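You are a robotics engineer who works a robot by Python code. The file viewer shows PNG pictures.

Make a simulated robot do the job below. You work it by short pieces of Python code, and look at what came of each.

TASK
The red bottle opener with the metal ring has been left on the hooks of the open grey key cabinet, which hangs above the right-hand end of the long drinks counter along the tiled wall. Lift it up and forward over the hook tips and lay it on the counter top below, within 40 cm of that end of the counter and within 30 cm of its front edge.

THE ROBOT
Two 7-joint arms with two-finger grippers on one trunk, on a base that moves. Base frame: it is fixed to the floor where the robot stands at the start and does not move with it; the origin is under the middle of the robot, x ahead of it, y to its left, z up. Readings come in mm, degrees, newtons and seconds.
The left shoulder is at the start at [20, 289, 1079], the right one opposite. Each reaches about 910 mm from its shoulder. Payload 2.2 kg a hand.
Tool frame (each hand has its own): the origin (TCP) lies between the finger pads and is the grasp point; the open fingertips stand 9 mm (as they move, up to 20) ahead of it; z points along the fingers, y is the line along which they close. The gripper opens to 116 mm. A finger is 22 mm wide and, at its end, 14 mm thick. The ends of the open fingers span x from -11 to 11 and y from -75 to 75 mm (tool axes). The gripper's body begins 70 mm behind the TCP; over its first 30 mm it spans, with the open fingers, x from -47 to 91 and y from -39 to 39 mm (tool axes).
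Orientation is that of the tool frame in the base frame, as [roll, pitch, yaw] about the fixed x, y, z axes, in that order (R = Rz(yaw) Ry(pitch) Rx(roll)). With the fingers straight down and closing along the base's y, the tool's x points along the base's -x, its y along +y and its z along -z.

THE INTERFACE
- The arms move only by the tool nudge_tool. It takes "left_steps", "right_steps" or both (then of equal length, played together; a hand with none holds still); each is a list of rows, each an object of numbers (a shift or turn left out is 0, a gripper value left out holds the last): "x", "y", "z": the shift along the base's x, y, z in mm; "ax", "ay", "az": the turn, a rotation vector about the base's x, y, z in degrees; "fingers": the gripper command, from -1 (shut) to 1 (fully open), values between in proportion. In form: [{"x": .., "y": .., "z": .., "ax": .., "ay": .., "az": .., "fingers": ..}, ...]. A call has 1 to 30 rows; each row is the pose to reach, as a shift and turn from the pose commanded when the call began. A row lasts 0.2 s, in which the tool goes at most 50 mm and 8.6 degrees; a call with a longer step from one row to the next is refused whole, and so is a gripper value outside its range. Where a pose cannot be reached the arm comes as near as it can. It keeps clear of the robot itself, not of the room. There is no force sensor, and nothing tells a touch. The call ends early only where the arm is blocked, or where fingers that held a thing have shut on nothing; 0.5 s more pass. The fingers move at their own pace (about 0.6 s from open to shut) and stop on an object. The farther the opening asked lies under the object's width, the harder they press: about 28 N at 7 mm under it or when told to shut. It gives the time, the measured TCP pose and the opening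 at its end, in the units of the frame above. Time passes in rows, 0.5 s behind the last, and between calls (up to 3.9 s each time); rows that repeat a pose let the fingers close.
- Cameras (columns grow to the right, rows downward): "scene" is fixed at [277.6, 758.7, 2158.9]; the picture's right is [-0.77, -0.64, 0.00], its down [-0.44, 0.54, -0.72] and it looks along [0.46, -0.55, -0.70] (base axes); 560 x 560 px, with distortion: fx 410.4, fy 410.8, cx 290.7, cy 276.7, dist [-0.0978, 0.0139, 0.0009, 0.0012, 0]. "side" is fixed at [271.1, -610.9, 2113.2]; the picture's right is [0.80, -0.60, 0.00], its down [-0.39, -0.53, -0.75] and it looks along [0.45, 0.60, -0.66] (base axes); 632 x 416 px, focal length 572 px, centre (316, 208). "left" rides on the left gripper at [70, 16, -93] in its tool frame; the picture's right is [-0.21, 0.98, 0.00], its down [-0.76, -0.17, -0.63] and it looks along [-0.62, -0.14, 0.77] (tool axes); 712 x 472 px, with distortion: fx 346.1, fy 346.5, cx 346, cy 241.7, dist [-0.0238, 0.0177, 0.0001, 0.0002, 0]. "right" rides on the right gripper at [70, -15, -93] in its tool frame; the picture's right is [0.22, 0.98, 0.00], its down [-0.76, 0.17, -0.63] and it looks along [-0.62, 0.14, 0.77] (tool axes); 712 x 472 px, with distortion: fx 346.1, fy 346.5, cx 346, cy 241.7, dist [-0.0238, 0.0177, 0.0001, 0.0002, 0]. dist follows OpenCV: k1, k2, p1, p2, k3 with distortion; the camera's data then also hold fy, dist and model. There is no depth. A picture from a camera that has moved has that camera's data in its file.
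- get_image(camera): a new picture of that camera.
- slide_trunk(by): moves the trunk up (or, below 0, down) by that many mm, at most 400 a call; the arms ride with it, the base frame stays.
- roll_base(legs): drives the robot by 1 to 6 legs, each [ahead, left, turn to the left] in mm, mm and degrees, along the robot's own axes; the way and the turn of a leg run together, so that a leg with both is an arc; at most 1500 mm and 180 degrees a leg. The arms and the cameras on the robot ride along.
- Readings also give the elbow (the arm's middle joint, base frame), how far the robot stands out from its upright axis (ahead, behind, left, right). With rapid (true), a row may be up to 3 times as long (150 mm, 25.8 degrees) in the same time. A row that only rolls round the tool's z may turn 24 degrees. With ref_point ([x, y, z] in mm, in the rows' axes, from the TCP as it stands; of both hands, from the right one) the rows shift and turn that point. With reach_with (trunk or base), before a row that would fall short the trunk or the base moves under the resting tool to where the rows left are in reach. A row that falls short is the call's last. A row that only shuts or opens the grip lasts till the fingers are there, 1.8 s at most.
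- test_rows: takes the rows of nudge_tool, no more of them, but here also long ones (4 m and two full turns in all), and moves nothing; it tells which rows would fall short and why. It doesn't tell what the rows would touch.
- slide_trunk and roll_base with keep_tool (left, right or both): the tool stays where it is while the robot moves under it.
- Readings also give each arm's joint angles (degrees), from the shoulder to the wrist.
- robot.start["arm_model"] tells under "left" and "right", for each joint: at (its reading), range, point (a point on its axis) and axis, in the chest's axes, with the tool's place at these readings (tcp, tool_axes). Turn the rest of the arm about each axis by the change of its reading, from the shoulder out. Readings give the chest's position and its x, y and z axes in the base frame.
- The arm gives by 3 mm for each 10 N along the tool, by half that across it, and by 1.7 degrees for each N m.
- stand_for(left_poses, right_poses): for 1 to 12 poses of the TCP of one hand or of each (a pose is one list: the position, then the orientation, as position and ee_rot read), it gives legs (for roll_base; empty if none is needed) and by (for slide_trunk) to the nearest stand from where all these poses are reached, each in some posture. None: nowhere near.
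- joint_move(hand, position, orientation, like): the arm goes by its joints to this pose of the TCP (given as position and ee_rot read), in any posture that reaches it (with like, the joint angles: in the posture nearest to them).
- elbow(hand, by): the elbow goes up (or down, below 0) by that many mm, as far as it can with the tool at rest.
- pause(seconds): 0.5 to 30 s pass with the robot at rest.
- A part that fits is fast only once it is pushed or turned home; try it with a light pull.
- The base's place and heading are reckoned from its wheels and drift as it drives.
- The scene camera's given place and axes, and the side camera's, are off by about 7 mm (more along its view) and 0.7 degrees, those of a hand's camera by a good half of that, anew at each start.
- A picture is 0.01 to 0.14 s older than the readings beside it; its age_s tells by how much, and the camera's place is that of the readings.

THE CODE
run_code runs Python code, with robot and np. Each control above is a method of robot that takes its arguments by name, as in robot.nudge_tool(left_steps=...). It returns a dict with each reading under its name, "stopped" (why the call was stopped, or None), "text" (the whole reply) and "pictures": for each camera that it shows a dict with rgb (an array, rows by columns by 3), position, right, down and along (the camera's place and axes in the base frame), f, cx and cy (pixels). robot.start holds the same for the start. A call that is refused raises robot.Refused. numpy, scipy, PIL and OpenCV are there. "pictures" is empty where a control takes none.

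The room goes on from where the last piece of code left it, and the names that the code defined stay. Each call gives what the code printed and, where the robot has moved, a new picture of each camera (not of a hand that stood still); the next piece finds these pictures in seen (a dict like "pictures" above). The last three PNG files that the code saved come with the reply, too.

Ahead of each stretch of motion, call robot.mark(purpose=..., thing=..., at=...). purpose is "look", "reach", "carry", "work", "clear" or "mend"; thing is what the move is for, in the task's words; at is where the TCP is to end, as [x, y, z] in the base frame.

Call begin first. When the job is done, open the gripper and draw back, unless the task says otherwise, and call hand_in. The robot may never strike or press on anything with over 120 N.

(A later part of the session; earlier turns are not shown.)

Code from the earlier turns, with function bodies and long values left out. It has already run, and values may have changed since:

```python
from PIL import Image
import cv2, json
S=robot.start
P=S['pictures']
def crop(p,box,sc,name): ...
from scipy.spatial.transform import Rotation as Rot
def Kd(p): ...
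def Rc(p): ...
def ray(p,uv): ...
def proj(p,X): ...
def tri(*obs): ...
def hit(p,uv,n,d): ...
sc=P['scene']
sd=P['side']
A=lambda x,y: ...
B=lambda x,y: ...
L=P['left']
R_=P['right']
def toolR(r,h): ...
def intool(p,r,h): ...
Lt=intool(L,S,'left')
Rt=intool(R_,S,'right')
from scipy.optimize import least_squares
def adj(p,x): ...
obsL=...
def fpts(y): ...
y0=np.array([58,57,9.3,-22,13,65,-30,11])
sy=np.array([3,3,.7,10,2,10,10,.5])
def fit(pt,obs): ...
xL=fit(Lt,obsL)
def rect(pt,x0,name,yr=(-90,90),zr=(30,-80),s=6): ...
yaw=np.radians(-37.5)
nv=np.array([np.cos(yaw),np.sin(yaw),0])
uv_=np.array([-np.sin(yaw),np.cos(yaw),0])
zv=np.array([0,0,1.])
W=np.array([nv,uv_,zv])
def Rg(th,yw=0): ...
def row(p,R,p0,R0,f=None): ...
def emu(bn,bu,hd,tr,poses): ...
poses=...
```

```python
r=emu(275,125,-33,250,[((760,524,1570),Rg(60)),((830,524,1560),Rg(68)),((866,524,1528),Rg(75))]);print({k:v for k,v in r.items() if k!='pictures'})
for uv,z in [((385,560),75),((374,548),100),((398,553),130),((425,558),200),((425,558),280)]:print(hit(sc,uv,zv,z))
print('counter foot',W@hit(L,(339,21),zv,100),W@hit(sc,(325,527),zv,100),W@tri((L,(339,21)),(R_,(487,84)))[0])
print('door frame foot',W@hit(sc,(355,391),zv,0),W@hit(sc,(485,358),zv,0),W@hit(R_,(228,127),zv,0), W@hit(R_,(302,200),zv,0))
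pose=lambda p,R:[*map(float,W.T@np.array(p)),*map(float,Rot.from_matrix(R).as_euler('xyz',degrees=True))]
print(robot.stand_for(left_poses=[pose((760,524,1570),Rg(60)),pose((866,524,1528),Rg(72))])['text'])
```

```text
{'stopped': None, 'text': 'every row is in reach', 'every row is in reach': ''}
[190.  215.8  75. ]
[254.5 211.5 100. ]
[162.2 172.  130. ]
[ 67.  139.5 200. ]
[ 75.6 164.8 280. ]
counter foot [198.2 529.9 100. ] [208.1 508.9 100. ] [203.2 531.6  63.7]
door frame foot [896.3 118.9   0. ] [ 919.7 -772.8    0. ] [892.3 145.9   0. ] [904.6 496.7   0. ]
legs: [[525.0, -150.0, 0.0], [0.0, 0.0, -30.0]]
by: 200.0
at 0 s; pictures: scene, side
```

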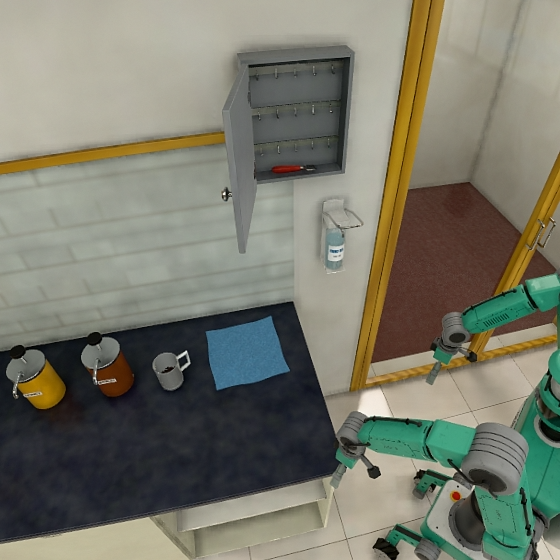

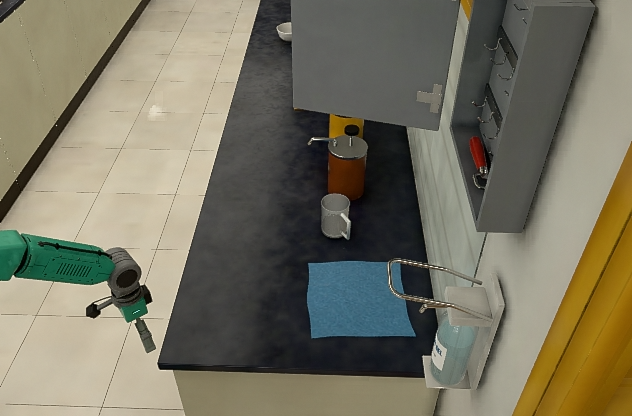

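```python
LOG=[]
def keep(r,tag):
    pics={c:robot.get_image(camera=c)['pictures'][c] for c in('left','scene','side')}
    LOG.append((tag,r,pics));
    print(tag,'stopped',r['stopped'],'tcp',W@r['left_position'],r['left_ee_rot'],'gap',r['left_finger_gap'],'elbow',W@r['left_elbow'],r['left_joint angles'],'base',r['robot x, y, heading'],'chest',r['chest position'])
    return pics
LOG.append(('start',S,P))
def leg(r,bn,bu,hd):
    x,y,h=r['robot x, y, heading'];d=(W.T@[bn,bu,0])-[x,y,0];t=hd-h
    v=Rot.from_euler('z',-(h+t/2),degrees=True).apply(d)/np.sinc(t/360)
    return [float(v[0]),float(v[1]),float(t)]
robot.mark(purpose='reach',thing='red bottle opener',at=[float(a) for a in W.T@[866,524,1528]])
r=robot.slide_trunk(by=250);keep(r,'trunk')
lg=leg(r,275,130,-34);print(lg)
r=robot.roll_base(legs=[lg]);keep(r,'base');print(r['text'])
```

```text
trunk stopped None tcp [ 152.8  528.6 1248.5] [-180.0, -0.1, -180.0] gap 114.3 elbow [ -53.2  347.8 1659.7] [160.6, 2.6, -4.0, 112.7, -1.5, -47.7, -3.7] base [-1.6, -1.2, 0.0] chest [3.8, 0.0, 1327.0]
[308.8020198223705, 27.477099480515456, -34.0]
base stopped None tcp [ 693.4  488.  1248. ] [-179.8, -0.1, 146.5] gap 114.3 elbow [ 420.9  449.  1662.3] [160.6, 2.6, -4.0, 112.7, -1.5, -47.7, -3.6] base [294.4, -63.5, -33.8] chest [301.9, -63.6, 1327.5]
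clock: 6.4
left_position: [847.2, -35.0, 1248.0]
left_ee_rot: [-179.8, -0.1, 146.5]
left_finger_gap: 114.3
left_joint angles: [160.6, 2.6, -4.0, 112.7, -1.5, -47.7, -3.6]
left_elbow: [607.3, 100.0, 1662.3]
right_position: [543.7, -378.0, 1248.6]
right_ee_rot: [-179.9, 0.0, 146.5]
right_finger_gap: 114.5
right_joint angles: [164.0, -2.2, 26.1, 119.0, -7.2, -45.8, 30.8]
right_elbow: [277.7, -360.5, 1673.7]
trunk travel left (down, up): [-472.0, 18.0]
robot x, y, heading: [294.4, -63.5, -33.8]
stands out: [491.0, 311.0, 402.0, 350.0]
chest position: [301.9, -63.6, 1327.5]
chest axes: [[0.8349, -0.5504, -0.0027], [0.5504, 0.8349, -0.001], [0.0028, -0.0006, 1.0]]
at 6 s; pictures: scene, right, left, side
```

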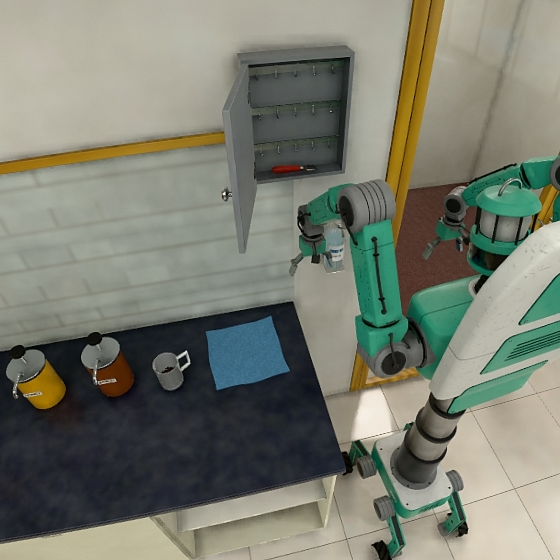

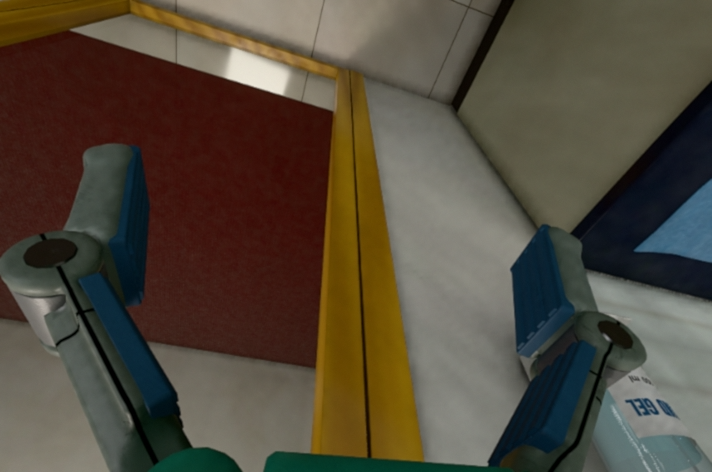

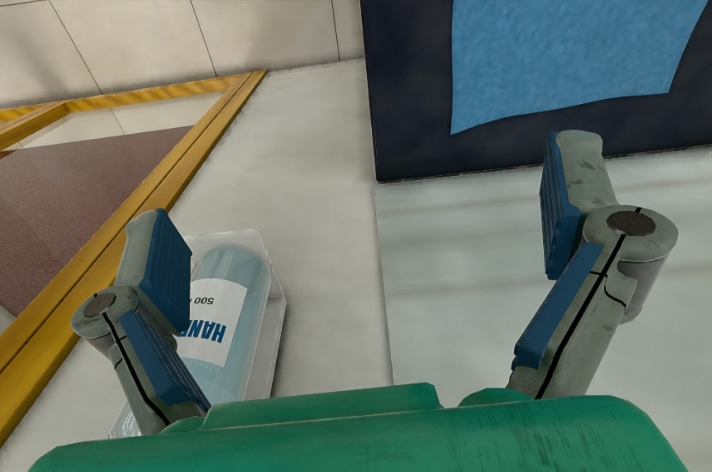

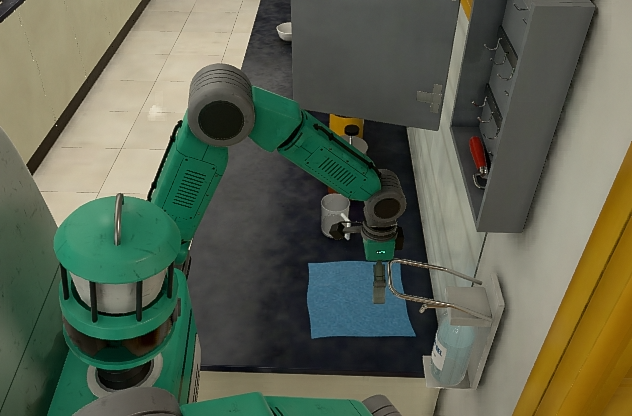

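```python
from scipy.spatial.transform import Slerp
def cur(r): return np.array(r['left_position'],float),toolR(r,'left')
def line(p0,R0,p1,R1,N,f0=None,f1=None,ease=True):
    sl=Slerp([0,1],Rot.from_matrix([R0,R1]));rows=[]
    for i in range(1,N+1):
        t=i/N;s=0.5*t+0.5*(3*t*t-2*t**3) if ease else t
        rows.append(row(p0+(p1-p0)*s,sl(min(s,1)).as_matrix(),p0,R0,None if f1 is None else (f1 if f0 is None else f0+(f1-f0)*min(1,t*1.5))))
    return rows
p0,R0=cur(r)
p1=W.T@[770,524,1562];R1=Rg(64)
rows=line(p0,R0,p1,R1,14,1,-0.3)
t=robot.test_rows(left_steps=rows);print(t['text'])
if 'every row' in t['text']:
    r=robot.nudge_tool(left_steps=rows);pc=keep(r,'look1');cp,cR=p1,R1
    crop(pc['left'],(0,0,712,472),2,'a.png')
```

```text
every row is in reach
look1 stopped None tcp [ 769.1  523.4 1563.8] [-154.1, 0.0, -127.2] gap 39.3 elbow [ 378.2  374.9 1674. ] [168.1, -10.5, -27.5, 75.7, 26.9, -74.9, 61.9] base [294.5, -63.5, -33.8] chest [302.2, -63.2, 1328.0]
at 10 s; pictures: scene, left, side, a.png
```

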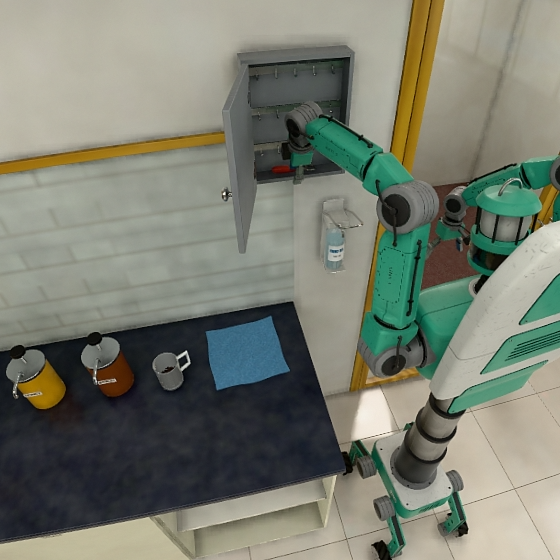

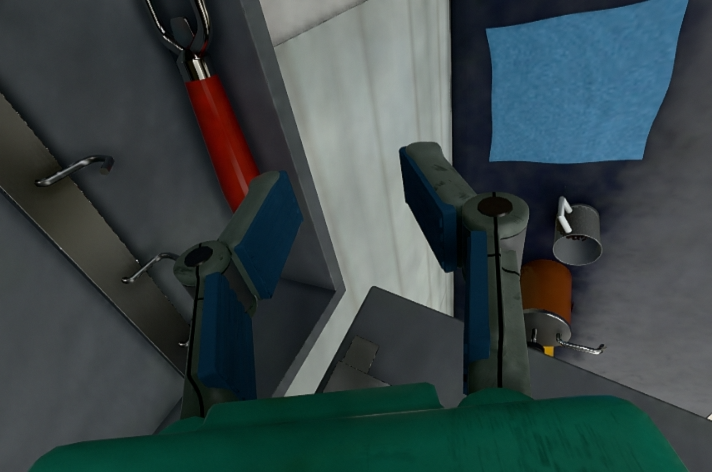

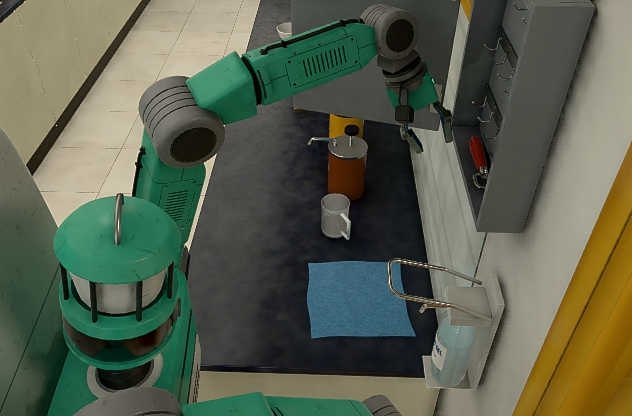

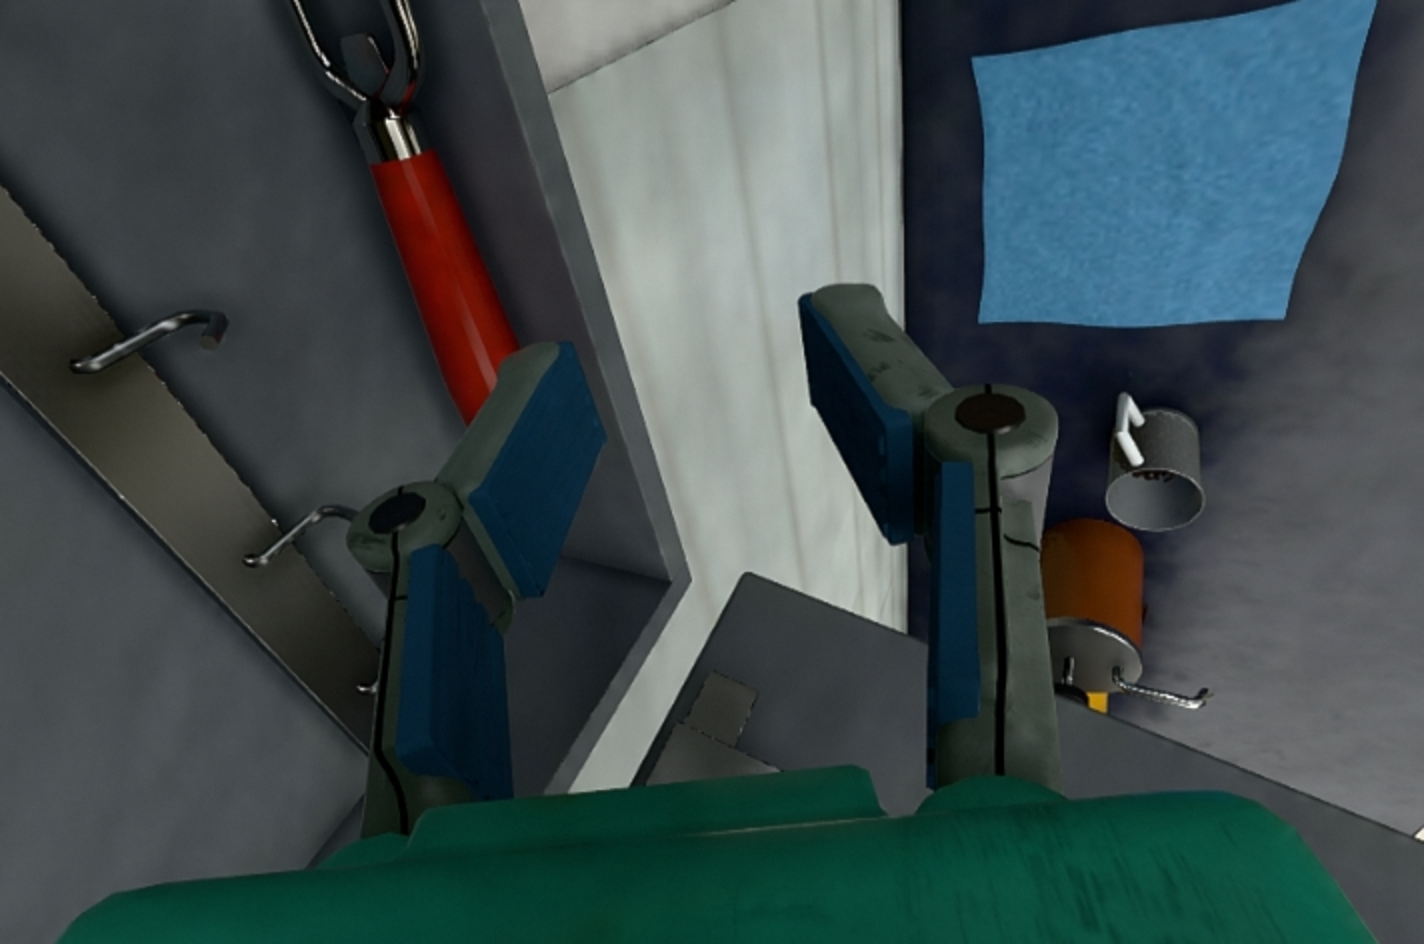

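```python
def avg(c,n=6):
    ps=[robot.get_image(camera=c)['pictures'][c] for _ in range(n)]
    q=dict(ps[0]);q['rgb']=np.mean([p['rgb'] for p in ps],0).round().astype(np.uint8);return q
L1=pc['left'];sd1=pc['side'];sc1=pc['scene'];r1=r
def cropg(p,box,s,name,g=0.7):
    im=Image.fromarray((255*(p['rgb']/255.)**g).astype(np.uint8)).crop(box)
    im.resize((im.width*s,im.height*s),Image.BICUBIC).save(name)
cropg(L1,(0,0,400,400),4,'a.png')
cropg(sd1,(380,30,530,240),7,'b.png')
cropg(L1,(380,120,620,370),5,'c.png')
print(intool(L1,r,'left')['position'])
```

```text
[ 70.8  15.7 -94.9]
at 10 s; pictures: a.png, b.png, c.png
```

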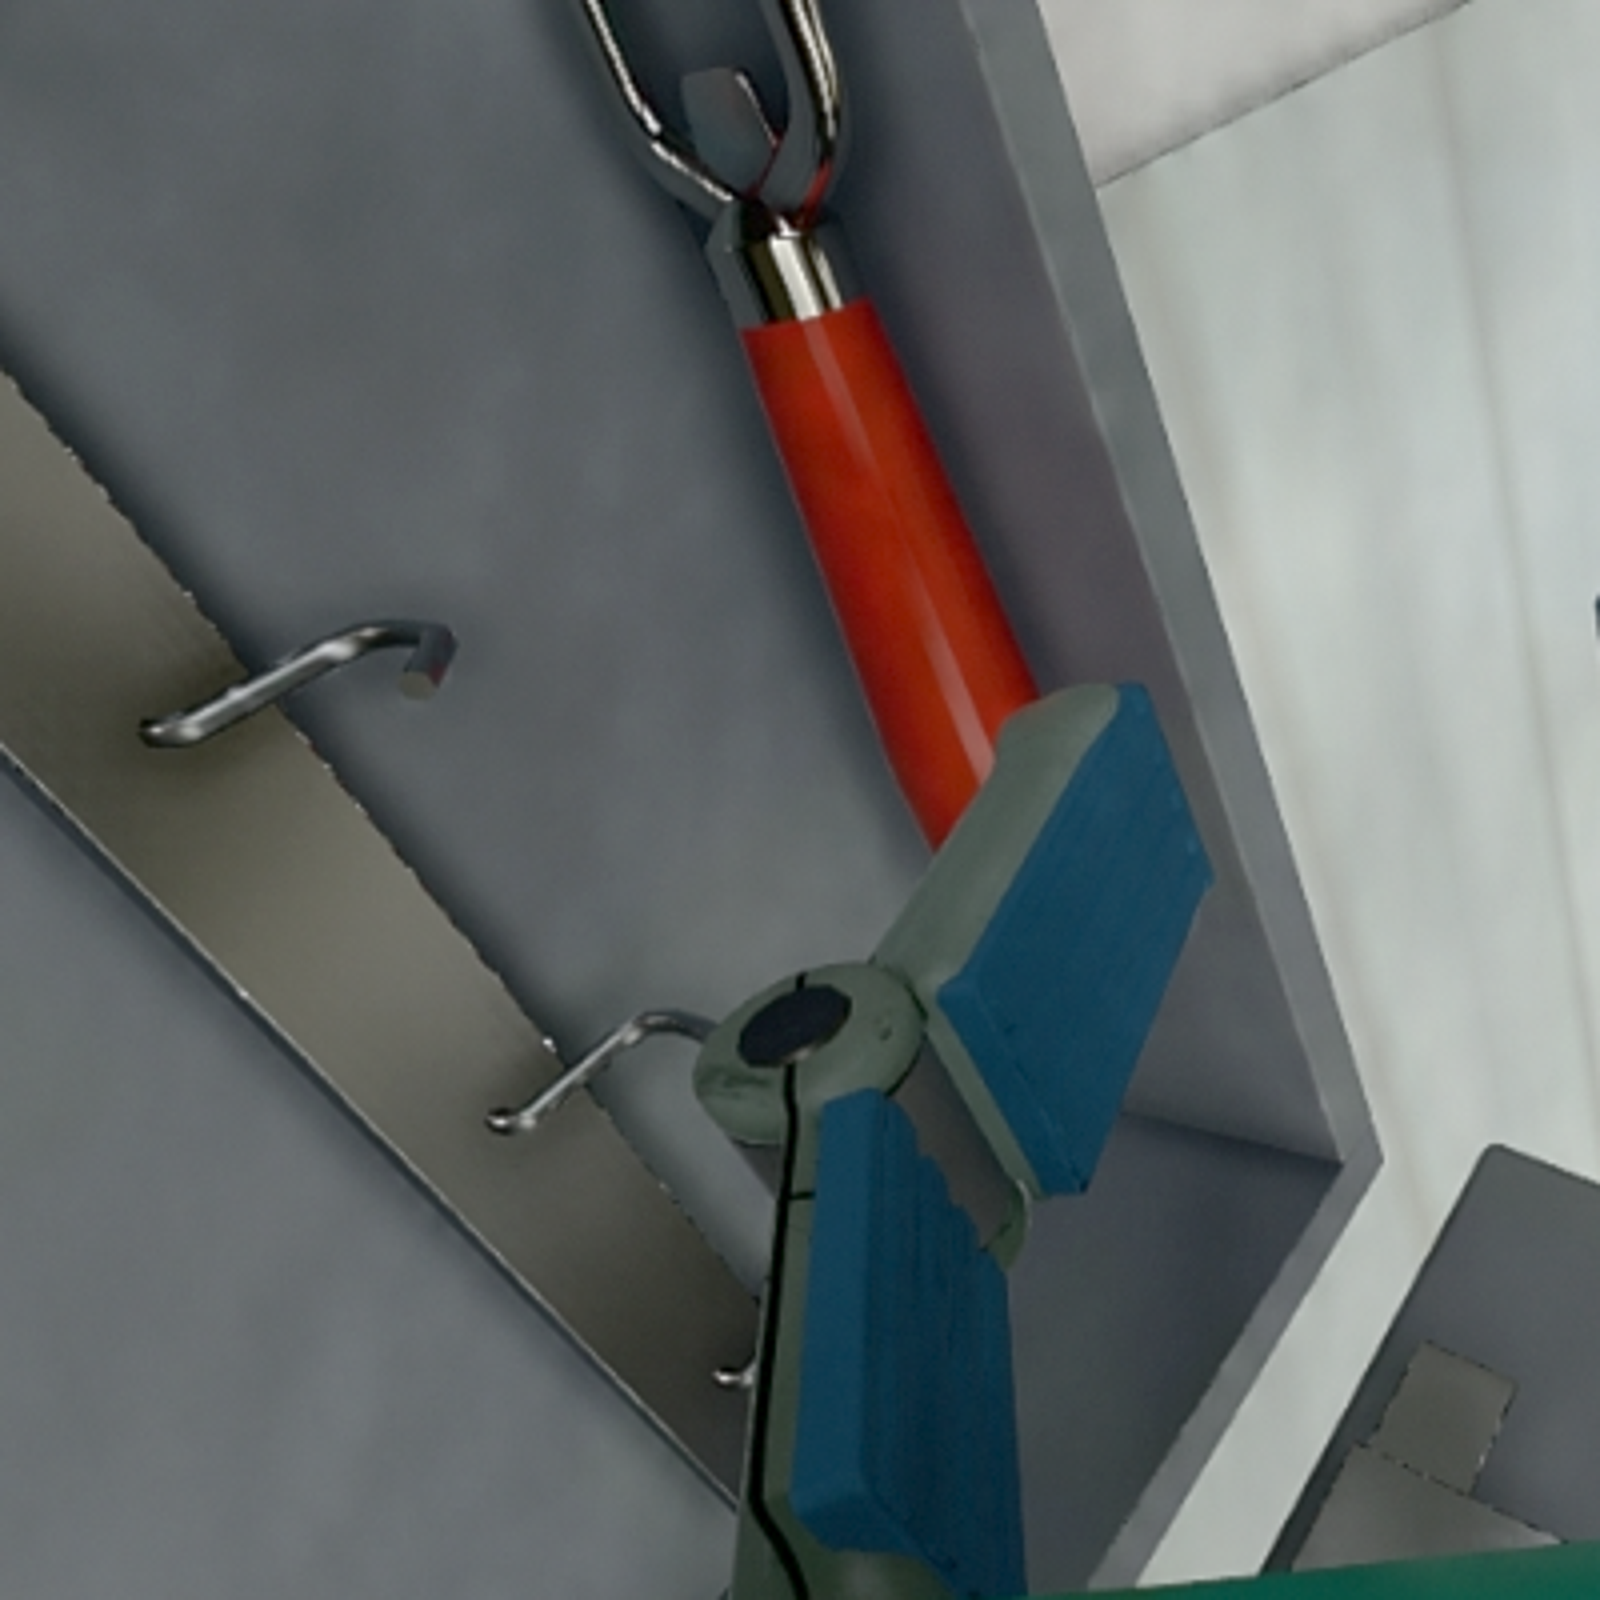

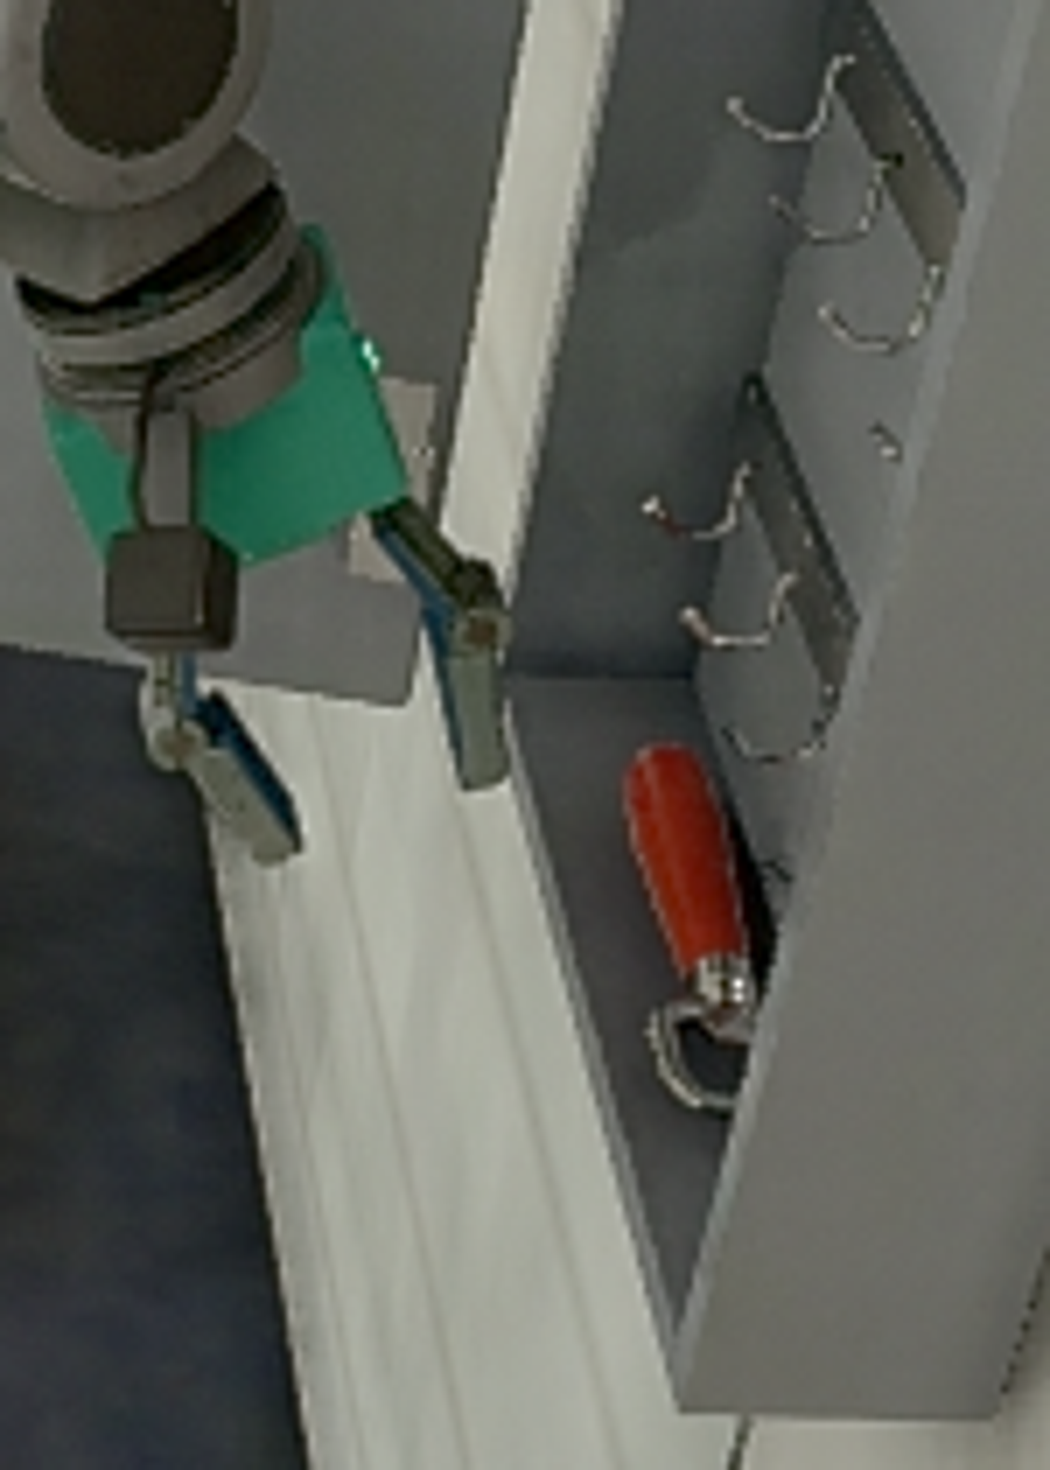

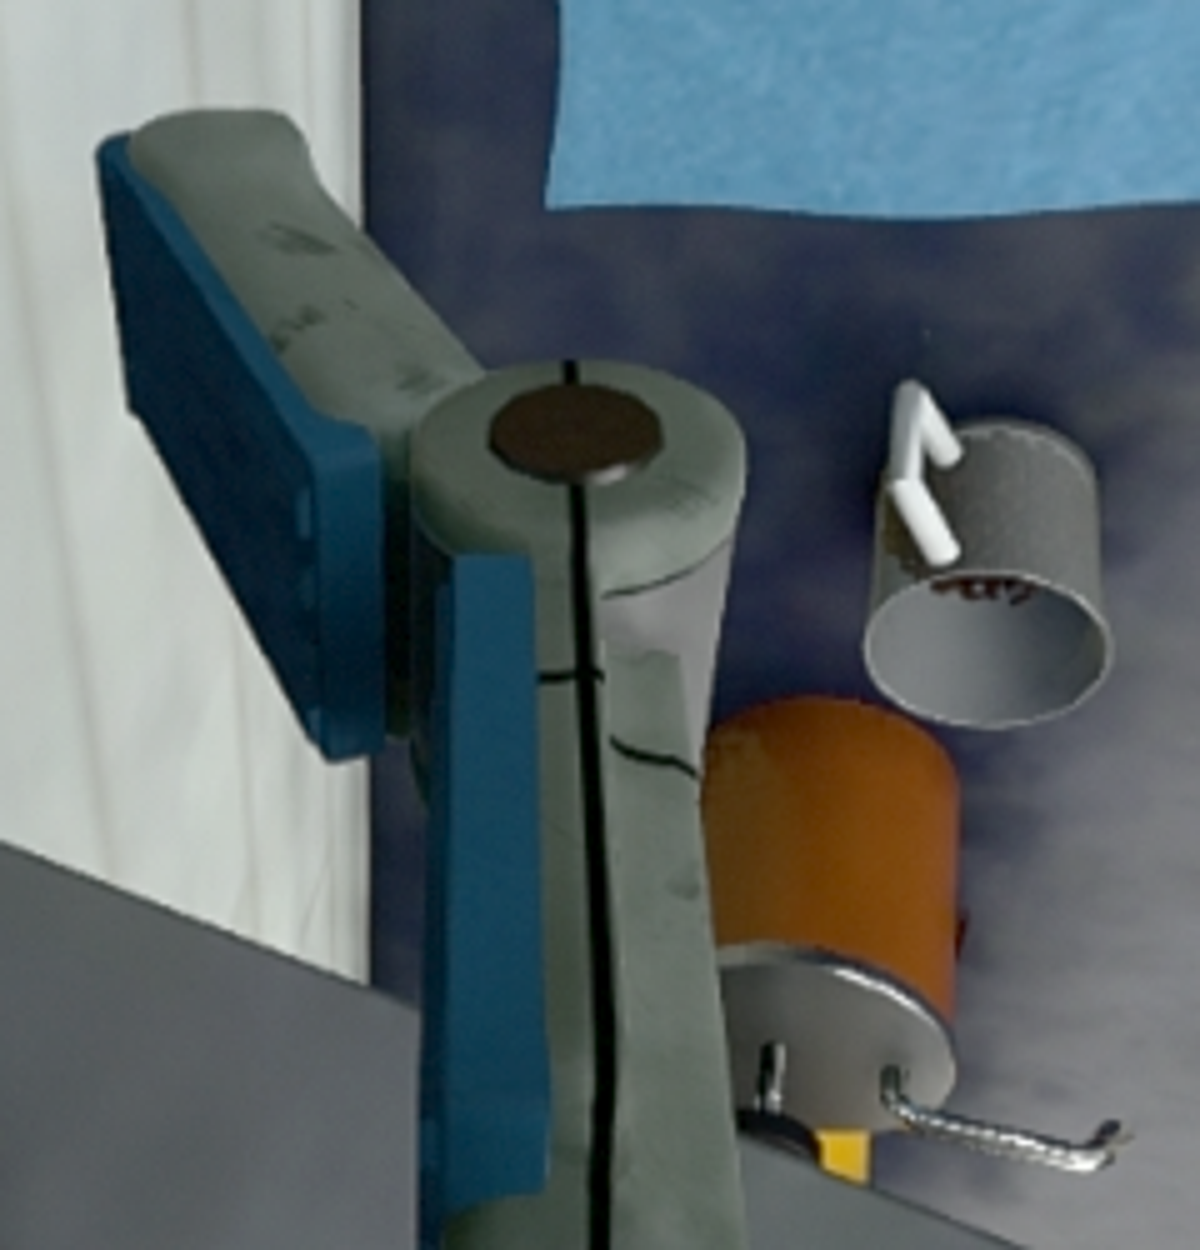

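```python
for tag,rr,pp in LOG:
    q=intool(pp['left'],rr,'left');print(tag,q['position'],np.round(Rc(q),4).tolist())
M=dict(Lt);M['position']=np.mean([intool(pp['left'],rr,'left')['position'] for _,rr,pp in LOG],0)
Rm=Rot.from_matrix([Rc(intool(pp['left'],rr,'left')) for _,rr,pp in LOG]).mean().as_matrix()
M['right'],M['down'],M['along']=Rm
def toolpose(p):
    R=Rot.from_matrix(Rc(p).T@Rm).as_matrix();return p['position']-R@M['position'],R
def handcam(p,x):
    t,R=toolpose(p);m=adj(M,x);q=dict(p);q['position']=t+R@m['position']
    for k in('right','down','along'):q[k]=R@m[k]
    return q
Z=lambda x0,y0,s:(lambda x,y:(x0+(x+.5)/s-.5,y0+(y+.5)/s-.5))
a=Z(0,0,4);b=Z(380,30,7);c=Z(380,120,5);d2=Z(0,0,2)
obsN=np.array([a(1145,685),a(1213,880),a(972,985),a(1085,1190),c(97,143),c(128,410),c(313,455),c(325,760),a(795,1023),c(576,431)])
par={}
def add(n,v,s):par[n]=(np.atleast_1d(np.array(v,float)),np.atleast_1d(np.array(s,float))*np.ones(np.size(v)))
add('sd',np.zeros(6),[9,9,9,.5,.5,.6]);add('sc',np.zeros(6),[9,9,9,.5,.5,.6]);add('h',np.zeros(6),[3,3,3,.3,.3,.3])
add('fo',[66,53,9.3,-29,11.5,64,-36,11],[3,3,.7,10,1,10,10,.4]);add('fn',[20,21,19,-21,11.5,30,-25,11],[3,3,1.5,10,1,10,10,.4])
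add('cab',[837,630,1497,0,284,357,70,8],[50,50,50,3,30,30,20,5])
add('hk',[52,28,80,58,100,110],[10,10,20,10,20,20])
add('ca',[839,602],50);add('cb',[565,589],50);add('cc',[549,855],50);add('cd',[830,870],50);add('ctz',872,30)
add('fer',[870,485,1515],50);add('end',[870,573,1520],50);add('door',[814,625,1497],50)
def feats(v):
    n0,u0,z0,ya,w,h,dp,t=v['cab'];Ry=Rot.from_euler('z',ya,degrees=True).as_matrix()
    C=lambda n,u,z:W.T@(np.array([n0,u0,z0])+Ry@[n,u,z])
    pit,tn,tz,rn,rz,rp=v['hk'];F={}
    F.update(BL=C(0,0,0),BLi=C(0,-t,t),BR=C(0,-w,0),BRi=C(0,-w+t,t),BRb=C(dp,-w,0),TR=C(0,-w,h),TRb=C(dp,-w,h),TLb=C(dp,0,h))
    for j in range(3):
        for i in range(1,6):
            F[f't{j}{i}']=C(tn,-w/2+(3-i)*pit,tz+j*rp);F[f'r{j}{i}']=C(rn,-w/2+(3-i)*pit,rz+j*rp)
    for k in('ca','cb','cc','cd'):F[k]=W.T@np.r_[v[k],v['ctz']]
    for k in v:
        if k in('fer','end','door') or k.startswith('p_'):F[k]=W.T@v[k]
    F['C']=C
    return F
OB={'sd':dict(BL=b(502,690),BR=b(680,1410),BRb=b(995,1417),TR=B(570,30),TRb=B(875,35),t01=b(650,503),t02=b(689,614),t03=b(727,733),r01=b(752,468),r02=b(796,577),t11=b(733,103),t12=b(775,203),t13=b(826,312),r11=b(853,60),r12=b(900,158),ca=(415,336),cb=(311,338),cc=(308,263),fer=b(720,968),end=b(662,760),door=b(408,705)),
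'sc':dict(BR=A(672,714),TR=A(720,112),TRb=A(683,76),TLb=A(136,118),t01=A(263,618),t02=A(348,609),t03=A(433,598),ca=(271,316),cb=(289,371),cc=(217,389),cd=(206,332),fer=Z(260,140,14)(562,395),end=Z(260,140,14)(165,418)),
'L1':dict(BL=a(1383,1160),BLi=a(1340,1163),t03=a(420,684),r03=a(148,733),r02=a(494,1120),r01=a(718,1377),ca=d2(972,58),cc=d2(1285,319),cd=c(545,208),fer=a(806,311),door=a(1495,1141))}
LN={'L1':[('BL','BR',a(1038,0)),('BLi','BRi',a(958,0))]}
HP={'L1':L1}
FS=[('L1','fn',{8:b(481,630),9:b(175,740)})]
def unpack(x):
    v={};i=0
    for k,(m,s) in par.items():v[k]=x[i:i+len(m)];i+=len(m)
    return v
def cams(v):
    cm={'sd':adj(sd,v['sd']),'sc':adj(sc,v['sc'])}
    for k,p in HP.items():cm[k]=handcam(p,v['h'])
    return cm
def res(x,show=False):
    v=unpack(x);F=feats(v);cm=cams(v);o=[]
    for k,ob in OB.items():
        e=proj(cm[k],[F[n] for n in ob])-np.array(list(ob.values()))
        if show:print(k,dict(zip(ob,np.round(e,1).tolist())))
        o.append(e.ravel()/(0.6 if k in('sd','sc') else 0.9))
    for k,ls in LN.items():
        for n1,n2,uv in ls:
            oo,dv=ray(cm[k],uv);nn=np.cross(F[n1]-oo,F[n2]-oo);o.append([346*dv@nn/np.linalg.norm(nn)])
            if show:print(k,n1,o[-1])
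    m=adj(M,v['h'])
    o.append((proj(m,fpts(v['fo']))-obsL).ravel()/1.3);o.append((proj(m,fpts(v['fn']))-obsN).ravel()/1.3)
    for k,fk,ob in FS:
        t,R=toolpose(HP[k]);e=proj(cm['sd'],t+fpts(v[fk])[list(ob)]@R.T)-np.array(list(ob.values()));o.append(e.ravel()/.5)
        if show:print('fs',e)
    for k,(mm,s) in par.items():o.append((v[k]-mm)/s)
    return np.concatenate(o)
def solve():
    s=least_squares(res,np.concatenate([m for m,_ in par.values()]),loss='soft_l1',f_scale=2);res(s.x,True)
    v=unpack(s.x);sg=unpack(np.sqrt(np.diag(np.linalg.inv(s.jac.T@s.jac))))
    for k in v:print(k,v[k],'+-',sg[k])
    return v
V=solve();F=feats(V);CM=cams(V)
for k in('t02','t03','r03','t13'):print(k,W@F[k])
print('tcp',W@toolpose(L1)[0])
m=adj(M,V['h']);m['rgb']=L1['rgb'];rect(m,11,'a.png',yr=(-60,60),s=8)
```

```text
start [ 69.9  16.1 -94.8] [[-0.2143, 0.9768, 0.0017], [-0.7561, -0.1648, -0.6333], [-0.6184, -0.137, 0.7739]]
trunk [ 70.4  16.1 -93. ] [[-0.2155, 0.9765, 0.0027], [-0.7564, -0.1652, -0.6329], [-0.6177, -0.1385, 0.7742]]
base [ 72.2  16.  -96.5] [[-0.2131, 0.977, -0.001], [-0.7568, -0.1658, -0.6322], [-0.6178, -0.1341, 0.7748]]
look1 [ 70.8  15.7 -94.9] [[-0.2159, 0.9764, -0.0009], [-0.7554, -0.1675, -0.6334], [-0.6187, -0.1361, 0.7738]]
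sd {'BL': [-1.8, -0.5], 'BR': [-0.2, -0.0], 'BRb': [-0.2, 0.1], 'TR': [0.1, 0.2], 'TRb': [0.0, 0.1], 't01': [0.2, 0.2], 't02': [-0.2, -0.3], 't03': [0.0, -0.8], 'r01': [1.0, -0.3], 'r02': [0.6, -0.6], 't11': [0.1, 0.3], 't12': [0.2, 0.0], 't13': [-0.4, -0.3], 'r11': [-0.4, -0.0], 'r12': [-0.2, -0.1], 'ca': [0.1, 0.1], 'cb': [-0.1, -0.3], 'cc': [0.0, 0.4], 'fer': [-0.5, 0.7], 'end': [0.0, 0.0], 'door': [-0.3, 0.5]}
sc {'BR': [0.1, 0.2], 'TR': [0.5, -0.2], 'TRb': [-0.7, 0.1], 'TLb': [-0.0, -0.4], 't01': [-0.1, 0.5], 't02': [0.2, 0.3], 't03': [0.3, 0.5], 'ca': [0.2, -0.3], 'cb': [0.3, -0.2], 'cc': [-0.4, 0.7], 'cd': [-0.3, -0.9], 'fer': [-0.3, -0.5], 'end': [-0.0, -0.0]}
L1 {'BL': [-0.4, -0.5], 'BLi': [-0.1, -0.2], 't03': [-0.4, -0.6], 'r03': [0.9, 0.1], 'r02': [-0.3, 0.2], 'r01': [-0.0, 0.0], 'ca': [0.4, 0.3], 'cc': [-0.5, -0.4], 'cd': [0.7, -0.1], 'fer': [-0.2, 0.2], 'door': [-0.3, 0.3]}
L1 BL [np.float64(0.6483189726283264)]
L1 BLi [np.float64(-0.13531610715276923)]
fs [[ 0.3 -0.1]
 [ 0.5  0.5]]
sd [ 5.8  1.9 -0.3  0.1 -0.3  0.7] +- [5.  4.7 4.  0.1 0.2 0.2]
sc [-9.3  7.9 -1.2  0.3 -0.5 -0.3] +- [7.1 7.2 6.1 0.2 0.2 0.3]
h [-7.  -2.2  1.9  0.2 -0.  -0.2] +- [0.8 0.4 1.4 0.1 0.1 0.1]
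fo [ 65.2  51.8   9.3 -28.7  11.5  61.3 -36.3  10.7] +- [0.9 0.7 0.6 0.9 0.7 1.1 1.1 0.2]
fn [ 20.3  26.7  18.9 -20.8  12.   38.4 -23.9  10.9] +- [0.4 0.4 0.8 0.8 0.7 0.5 1.2 0.2]
cab [ 831.4  647.7 1499.4   -0.6  298.2  358.5   70.2   11.6] +- [1.3 1.5 1.5 0.2 2.2 2.4 0.9 0.8]
hk [ 52.2  22.4  84.7  47.8  96.5 109.6] +- [0.5 0.8 0.8 0.9 0.9 1. ]
ca [831.6 610.2] +- [2.1 2.5]
cb [558.1 598. ] +- [2.3 2.9]
cc [541.1 865.5] +- [2.5 3.8]
cd [814.  879.4] +- [3.  4.1]
ctz [879.1] +- [5.7]
fer [ 860.   487.2 1519.5] +- [1.6 1.  1.7]
end [ 862.2  575.8 1523.4] +- [1.7 2.1 2. ]
door [ 806.9  637.3 1498.5] +- [2.6 5.5 4.3]
t02 [ 852.9  550.6 1584.1]
t03 [ 852.4  498.4 1584.1]
r03 [ 877.8  498.2 1595.9]
t13 [ 852.4  498.4 1693.7]
tcp [ 769.3  523.4 1564. ]
at 10 s; pictures: a.png
```

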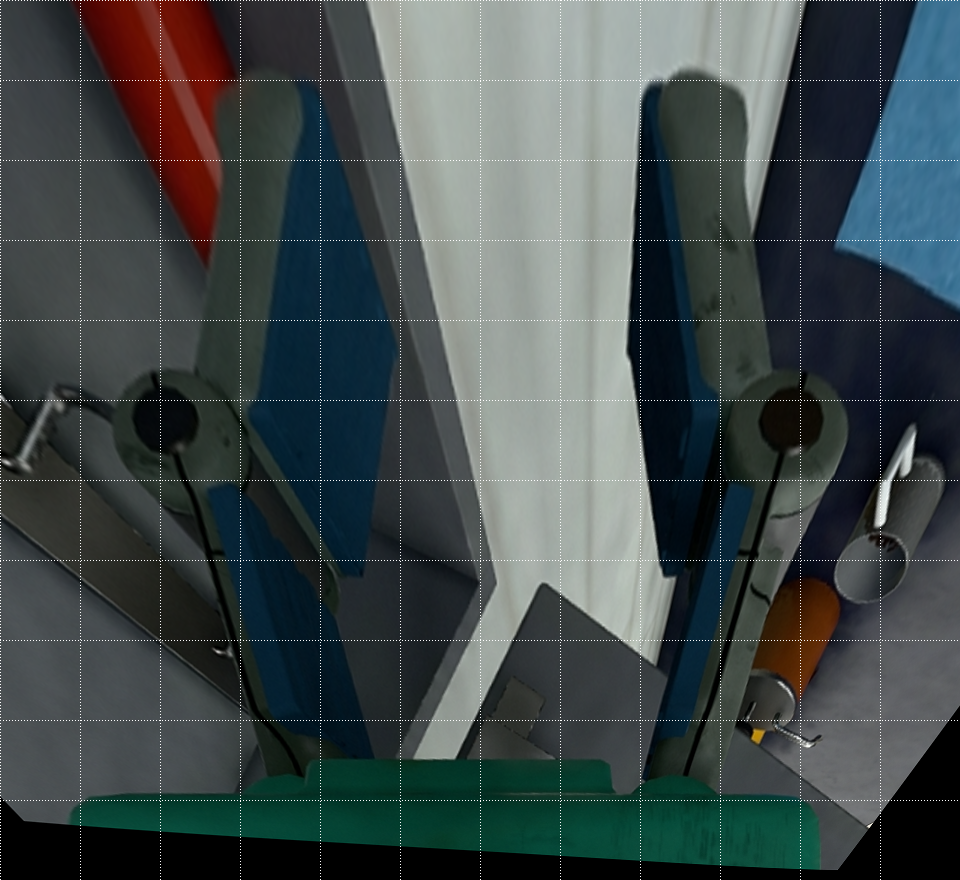

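```python
C=F['C'];ul=(W@F['BLi'])[1]
for q in [b(695,678),b(712,590),b(770,345),b(805,170),b(752,372),b(510,676)]:print('left wall',W@hit(CM['sd'],q,uv_,ul))
for q in [a(0,365),a(548,1045),a(0,742),a(735,1510),a(0,758),a(500,1275)]:print('rail',W@hit(CM['L1'],q,nv,878))
def redmask(p):
    im=p['rgb'].astype(float);return (im[...,0]>1.7*im[...,1]+8)&(im[...,0]>1.7*im[...,2]+8)
mk=redmask(L1)
ax0,ax1=F['fer'],F['end'];ad=(ax1-ax0)/np.linalg.norm(ax1-ax0)
for y in range(86,212,10):
    xs=np.where(mk[y,150:280])[0]+150;o_=[]
    for x in (xs.min()-.5,xs.max()+.5):
        o,v=ray(CM['L1'],(x,y));nn=np.cross(v,ad);nn/=np.linalg.norm(nn);t=np.linalg.lstsq(np.c_[v,-ad,nn],ax0-o,rcond=None)[0];o_+= [t[1],t[2]]
    print(y,np.array(o_))
im=L1['rgb'][0:330,60:360].astype(float);im=np.clip((im-25)*3.5,0,255).astype(np.uint8);Image.fromarray(im).resize((1200,1320),Image.BICUBIC).save('a.png')
im=np.mean([pp['scene']['rgb'] for _,_,pp in LOG[:3]],0)[120:190,250:355];im=np.clip((im-25)*2.5,0,255).astype(np.uint8);Image.fromarray(im).resize((1260,840),Image.BICUBIC).save('b.png')
```

```text
left wall [ 884.8  636.1 1510.8]
left wall [ 884.1  636.1 1538.9]
left wall [ 885.1  636.1 1612.7]
left wall [ 884.2  636.1 1661.4]
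left wall [ 882.   636.1 1604.8]
left wall [ 833.8  636.1 1510.5]
rail [ 878.   468.9 1585.7]
rail [ 878.   547.3 1586.1]
rail [ 878.   493.5 1605.1]
rail [ 878.   620.8 1606. ]
rail [ 878.   494.5 1605.9]
rail [ 878.   565.9 1606.5]
86 [ 1.7 -7.9  5.7  8. ]
96 [ 6.1 -8.4 10.6  8.7]
106 [10.7 -8.5 15.5  8.9]
116 [15.3 -9.1 20.5  9.1]
126 [20.3 -9.2 25.7  9.3]
136 [25.2 -9.8 31.3 10. ]
146 [30.5 -9.9 36.9 10.2]
156 [ 35.8 -10.5  42.8  10.4]
166 [ 41.5 -10.6  48.9  10.7]
176 [ 47.2 -11.3  54.5   8.8]
186 [ 53.3 -11.4  58.8   2.7]
196 [ 59.6 -11.6  63.9  -1.4]
206 [ 66.4 -11.3  68.5  -6.7]
at 10 s; pictures: a.png, b.png
```

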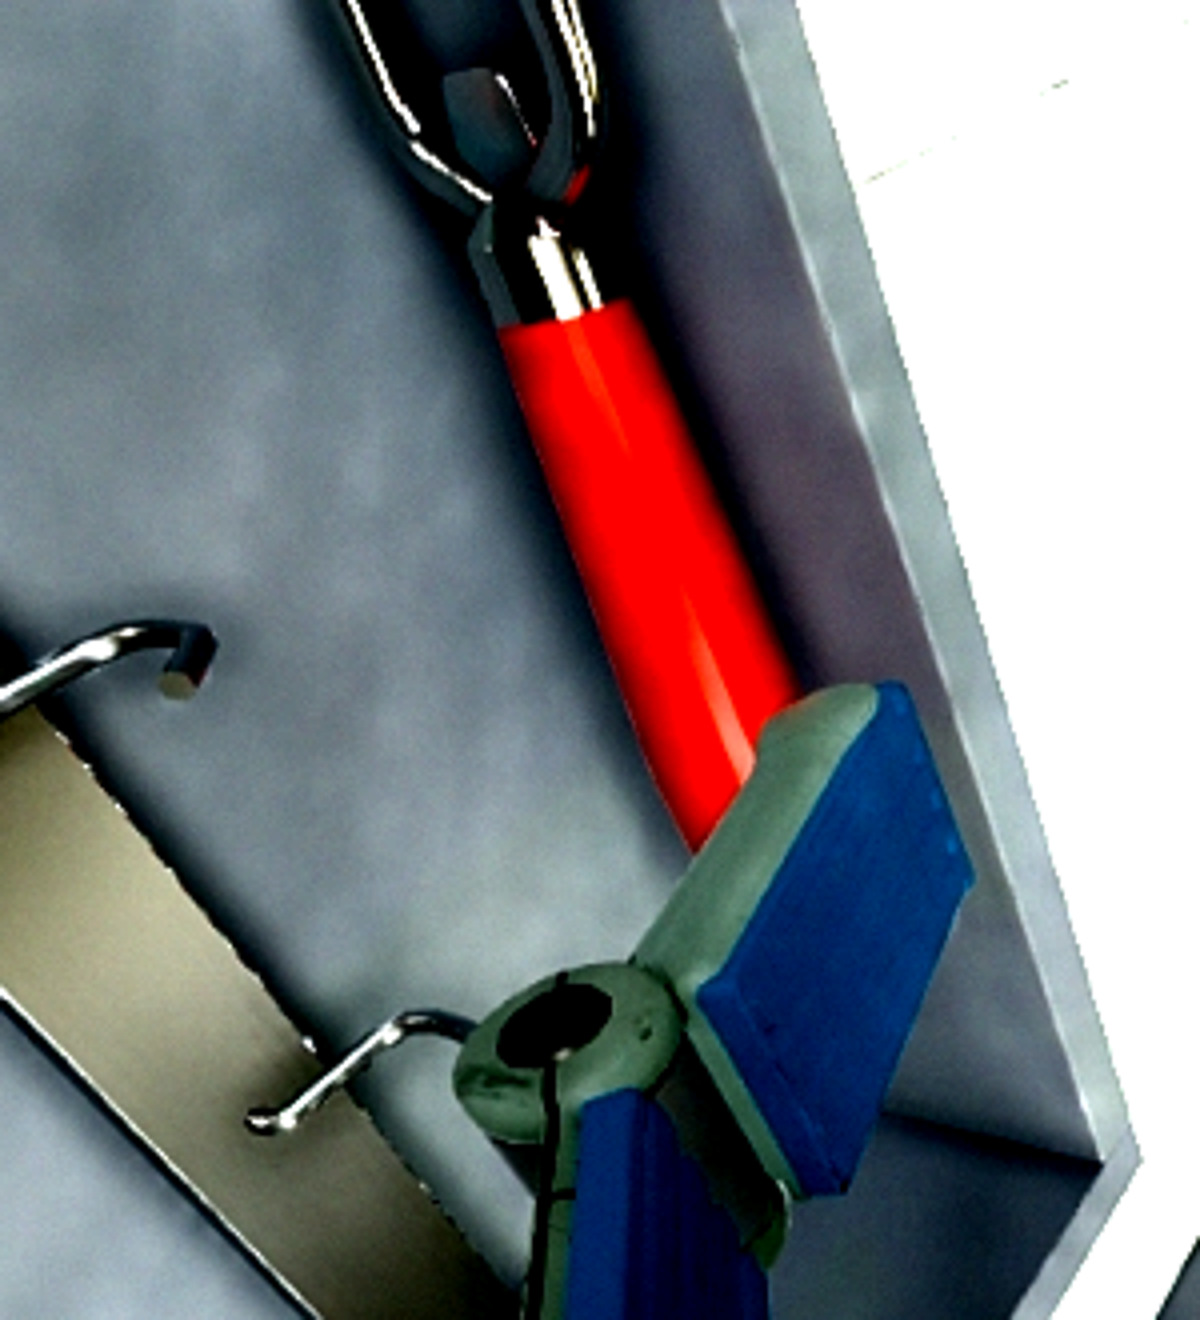

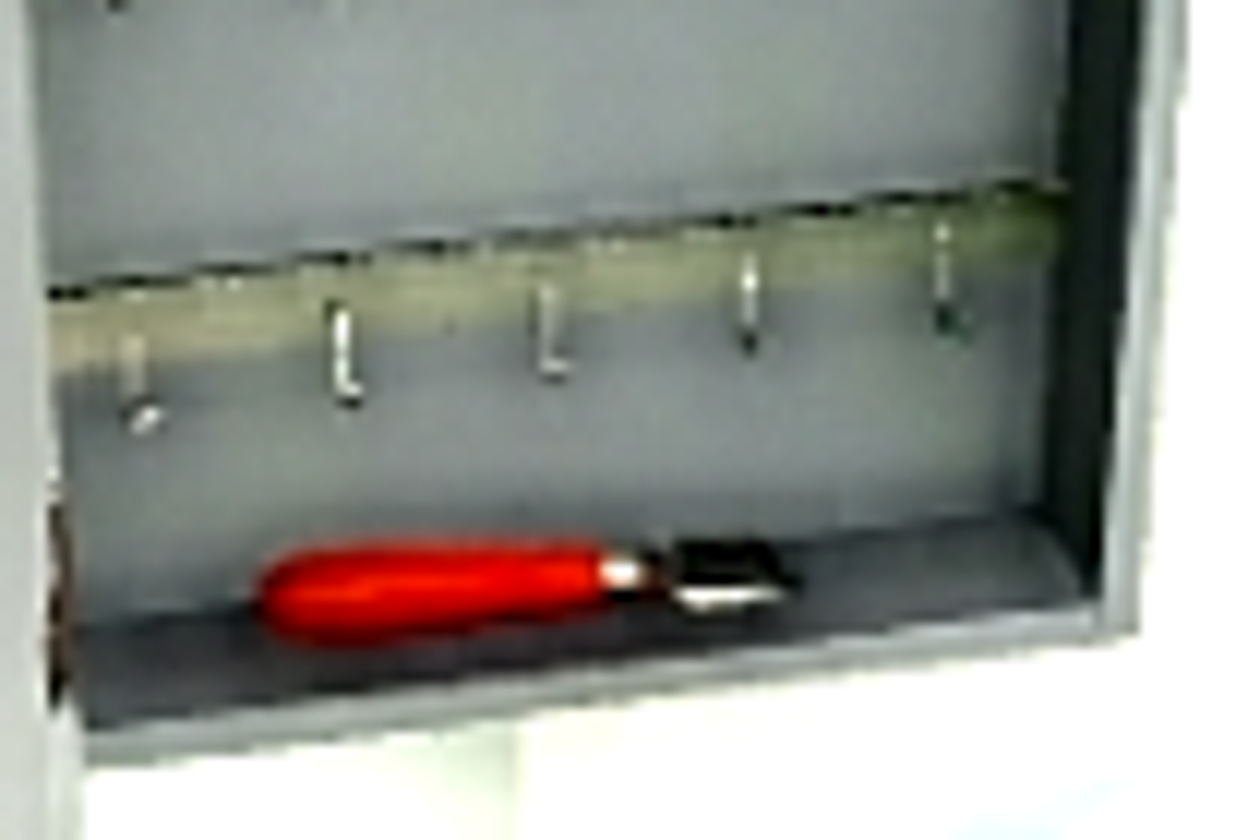

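```python
from PIL import ImageDraw
# rigid finger turning about a base pivot, from the two fitted openings
A1=np.array([[V['fn'][0],V['fn'][2]],[V['fn'][5],V['fn'][6]]]);A0=np.array([[V['fo'][0],V['fo'][2]],[V['fo'][5],V['fo'][6]]])
z1=A1@[1,1j];z0=A0@[1,1j];rot=(z0[0]-z0[1])/(z1[0]-z1[1]);rot/=abs(rot);piv=(z0.mean()-rot*z1.mean())/(1-rot);print(piv,np.degrees(np.angle(rot)))
poly=np.array([(26.7,-21),(20.2,17.7),(21.4,19),(26.3,20.3),(29.4,20),(32.8,17.5),(33.2,13),(33.5,3),(36.3,-17)]+[(38.4+7.4*np.cos(t),-23.9+7.4*np.sin(t)) for t in np.radians([90,60,30,0,-30,-60])]+[(31,-70),(21,-65),(31,-30)])@[1,1j]
def finger(gap):
    ang=(39.3-gap)/2/abs(poly[1]-piv);return piv+(poly-piv)*np.exp(1j*ang)
def prof(n,z,th,gap):
    f=finger(gap);s,c_=np.sin(np.radians(th)),np.cos(np.radians(th))
    T=lambda y,zz:np.c_[n+zz*c_-y*s,z-zz*s-y*c_]
    return T(f.real,f.imag),T(-f.real,f.imag),T(np.array([39,-39,-39,-52,-52,52,52,39.]),np.array([-70,-70,-175,-185,-245,-245,-185,-175.]))
def plot(seq,name,fl=1511,fr=830,bk=883):
    s=5;im=Image.new('RGB',(len(seq)*450,1250),'white');D=ImageDraw.Draw(im)
    for i,(n,z,th,gap,hn) in enumerate(seq):
        X=lambda q:[(i*450+(p[0]-800)*s,1250-(p[1]-1495)*s) for p in q]
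        D.line(X([(fr,1499),(fr,fl),(bk,fl),(bk,1800)]),fill='black')
        for dz in(0,109.6):D.line(X([(852.5,1584+dz),(858,1575+dz),(866,1573+dz),(873,1579+dz),(875,1596+dz),(880,1596+dz)]),fill='gray',width=8)
        ff,bf,bd=prof(n,z,th,gap)
        for q in(ff,bf,bd):D.polygon(X(q),outline='blue')
        D.polygon(X([(hn+10.8*np.cos(t),fl+10.8+10.8*np.sin(t)) for t in np.linspace(0,6.28,40)]),outline='red')
        print((n,z,th,gap),'floor clr %.1f back clr %.1f'%(ff[:,1].min()-fl,bk-bf[:,0].max()),'tips',ff[1],bf[1])
    im.save(name)
plot([(844,1550,64,32,861),(848.5,1539.5,66,32,861),(843,1537,73,32,853),(842,1535.5,74,21,847)],'a.png')
```

```text
(24.113449331895676-76.44367296889457j) -27.83571225823462
(844, 1550, 64, 32) floor clr 9.7 back clr 5.0 tips [ 836.8 1527. ] [ 866.5 1541.5]
(848.5, 1539.5, 66, 32) floor clr -0.3 back clr 0.6 tips [ 840.5 1516.8] [ 870.7 1530.3]
(843, 1537, 73, 32) floor clr -0.8 back clr 4.9 tips [ 832.3 1515.4] [ 863.9 1525.1]
(842, 1535.5, 74, 21) floor clr -0.3 back clr 8.0 tips [ 836.  1516.2] [ 857.3 1522.3]
at 10 s; pictures: a.png
```

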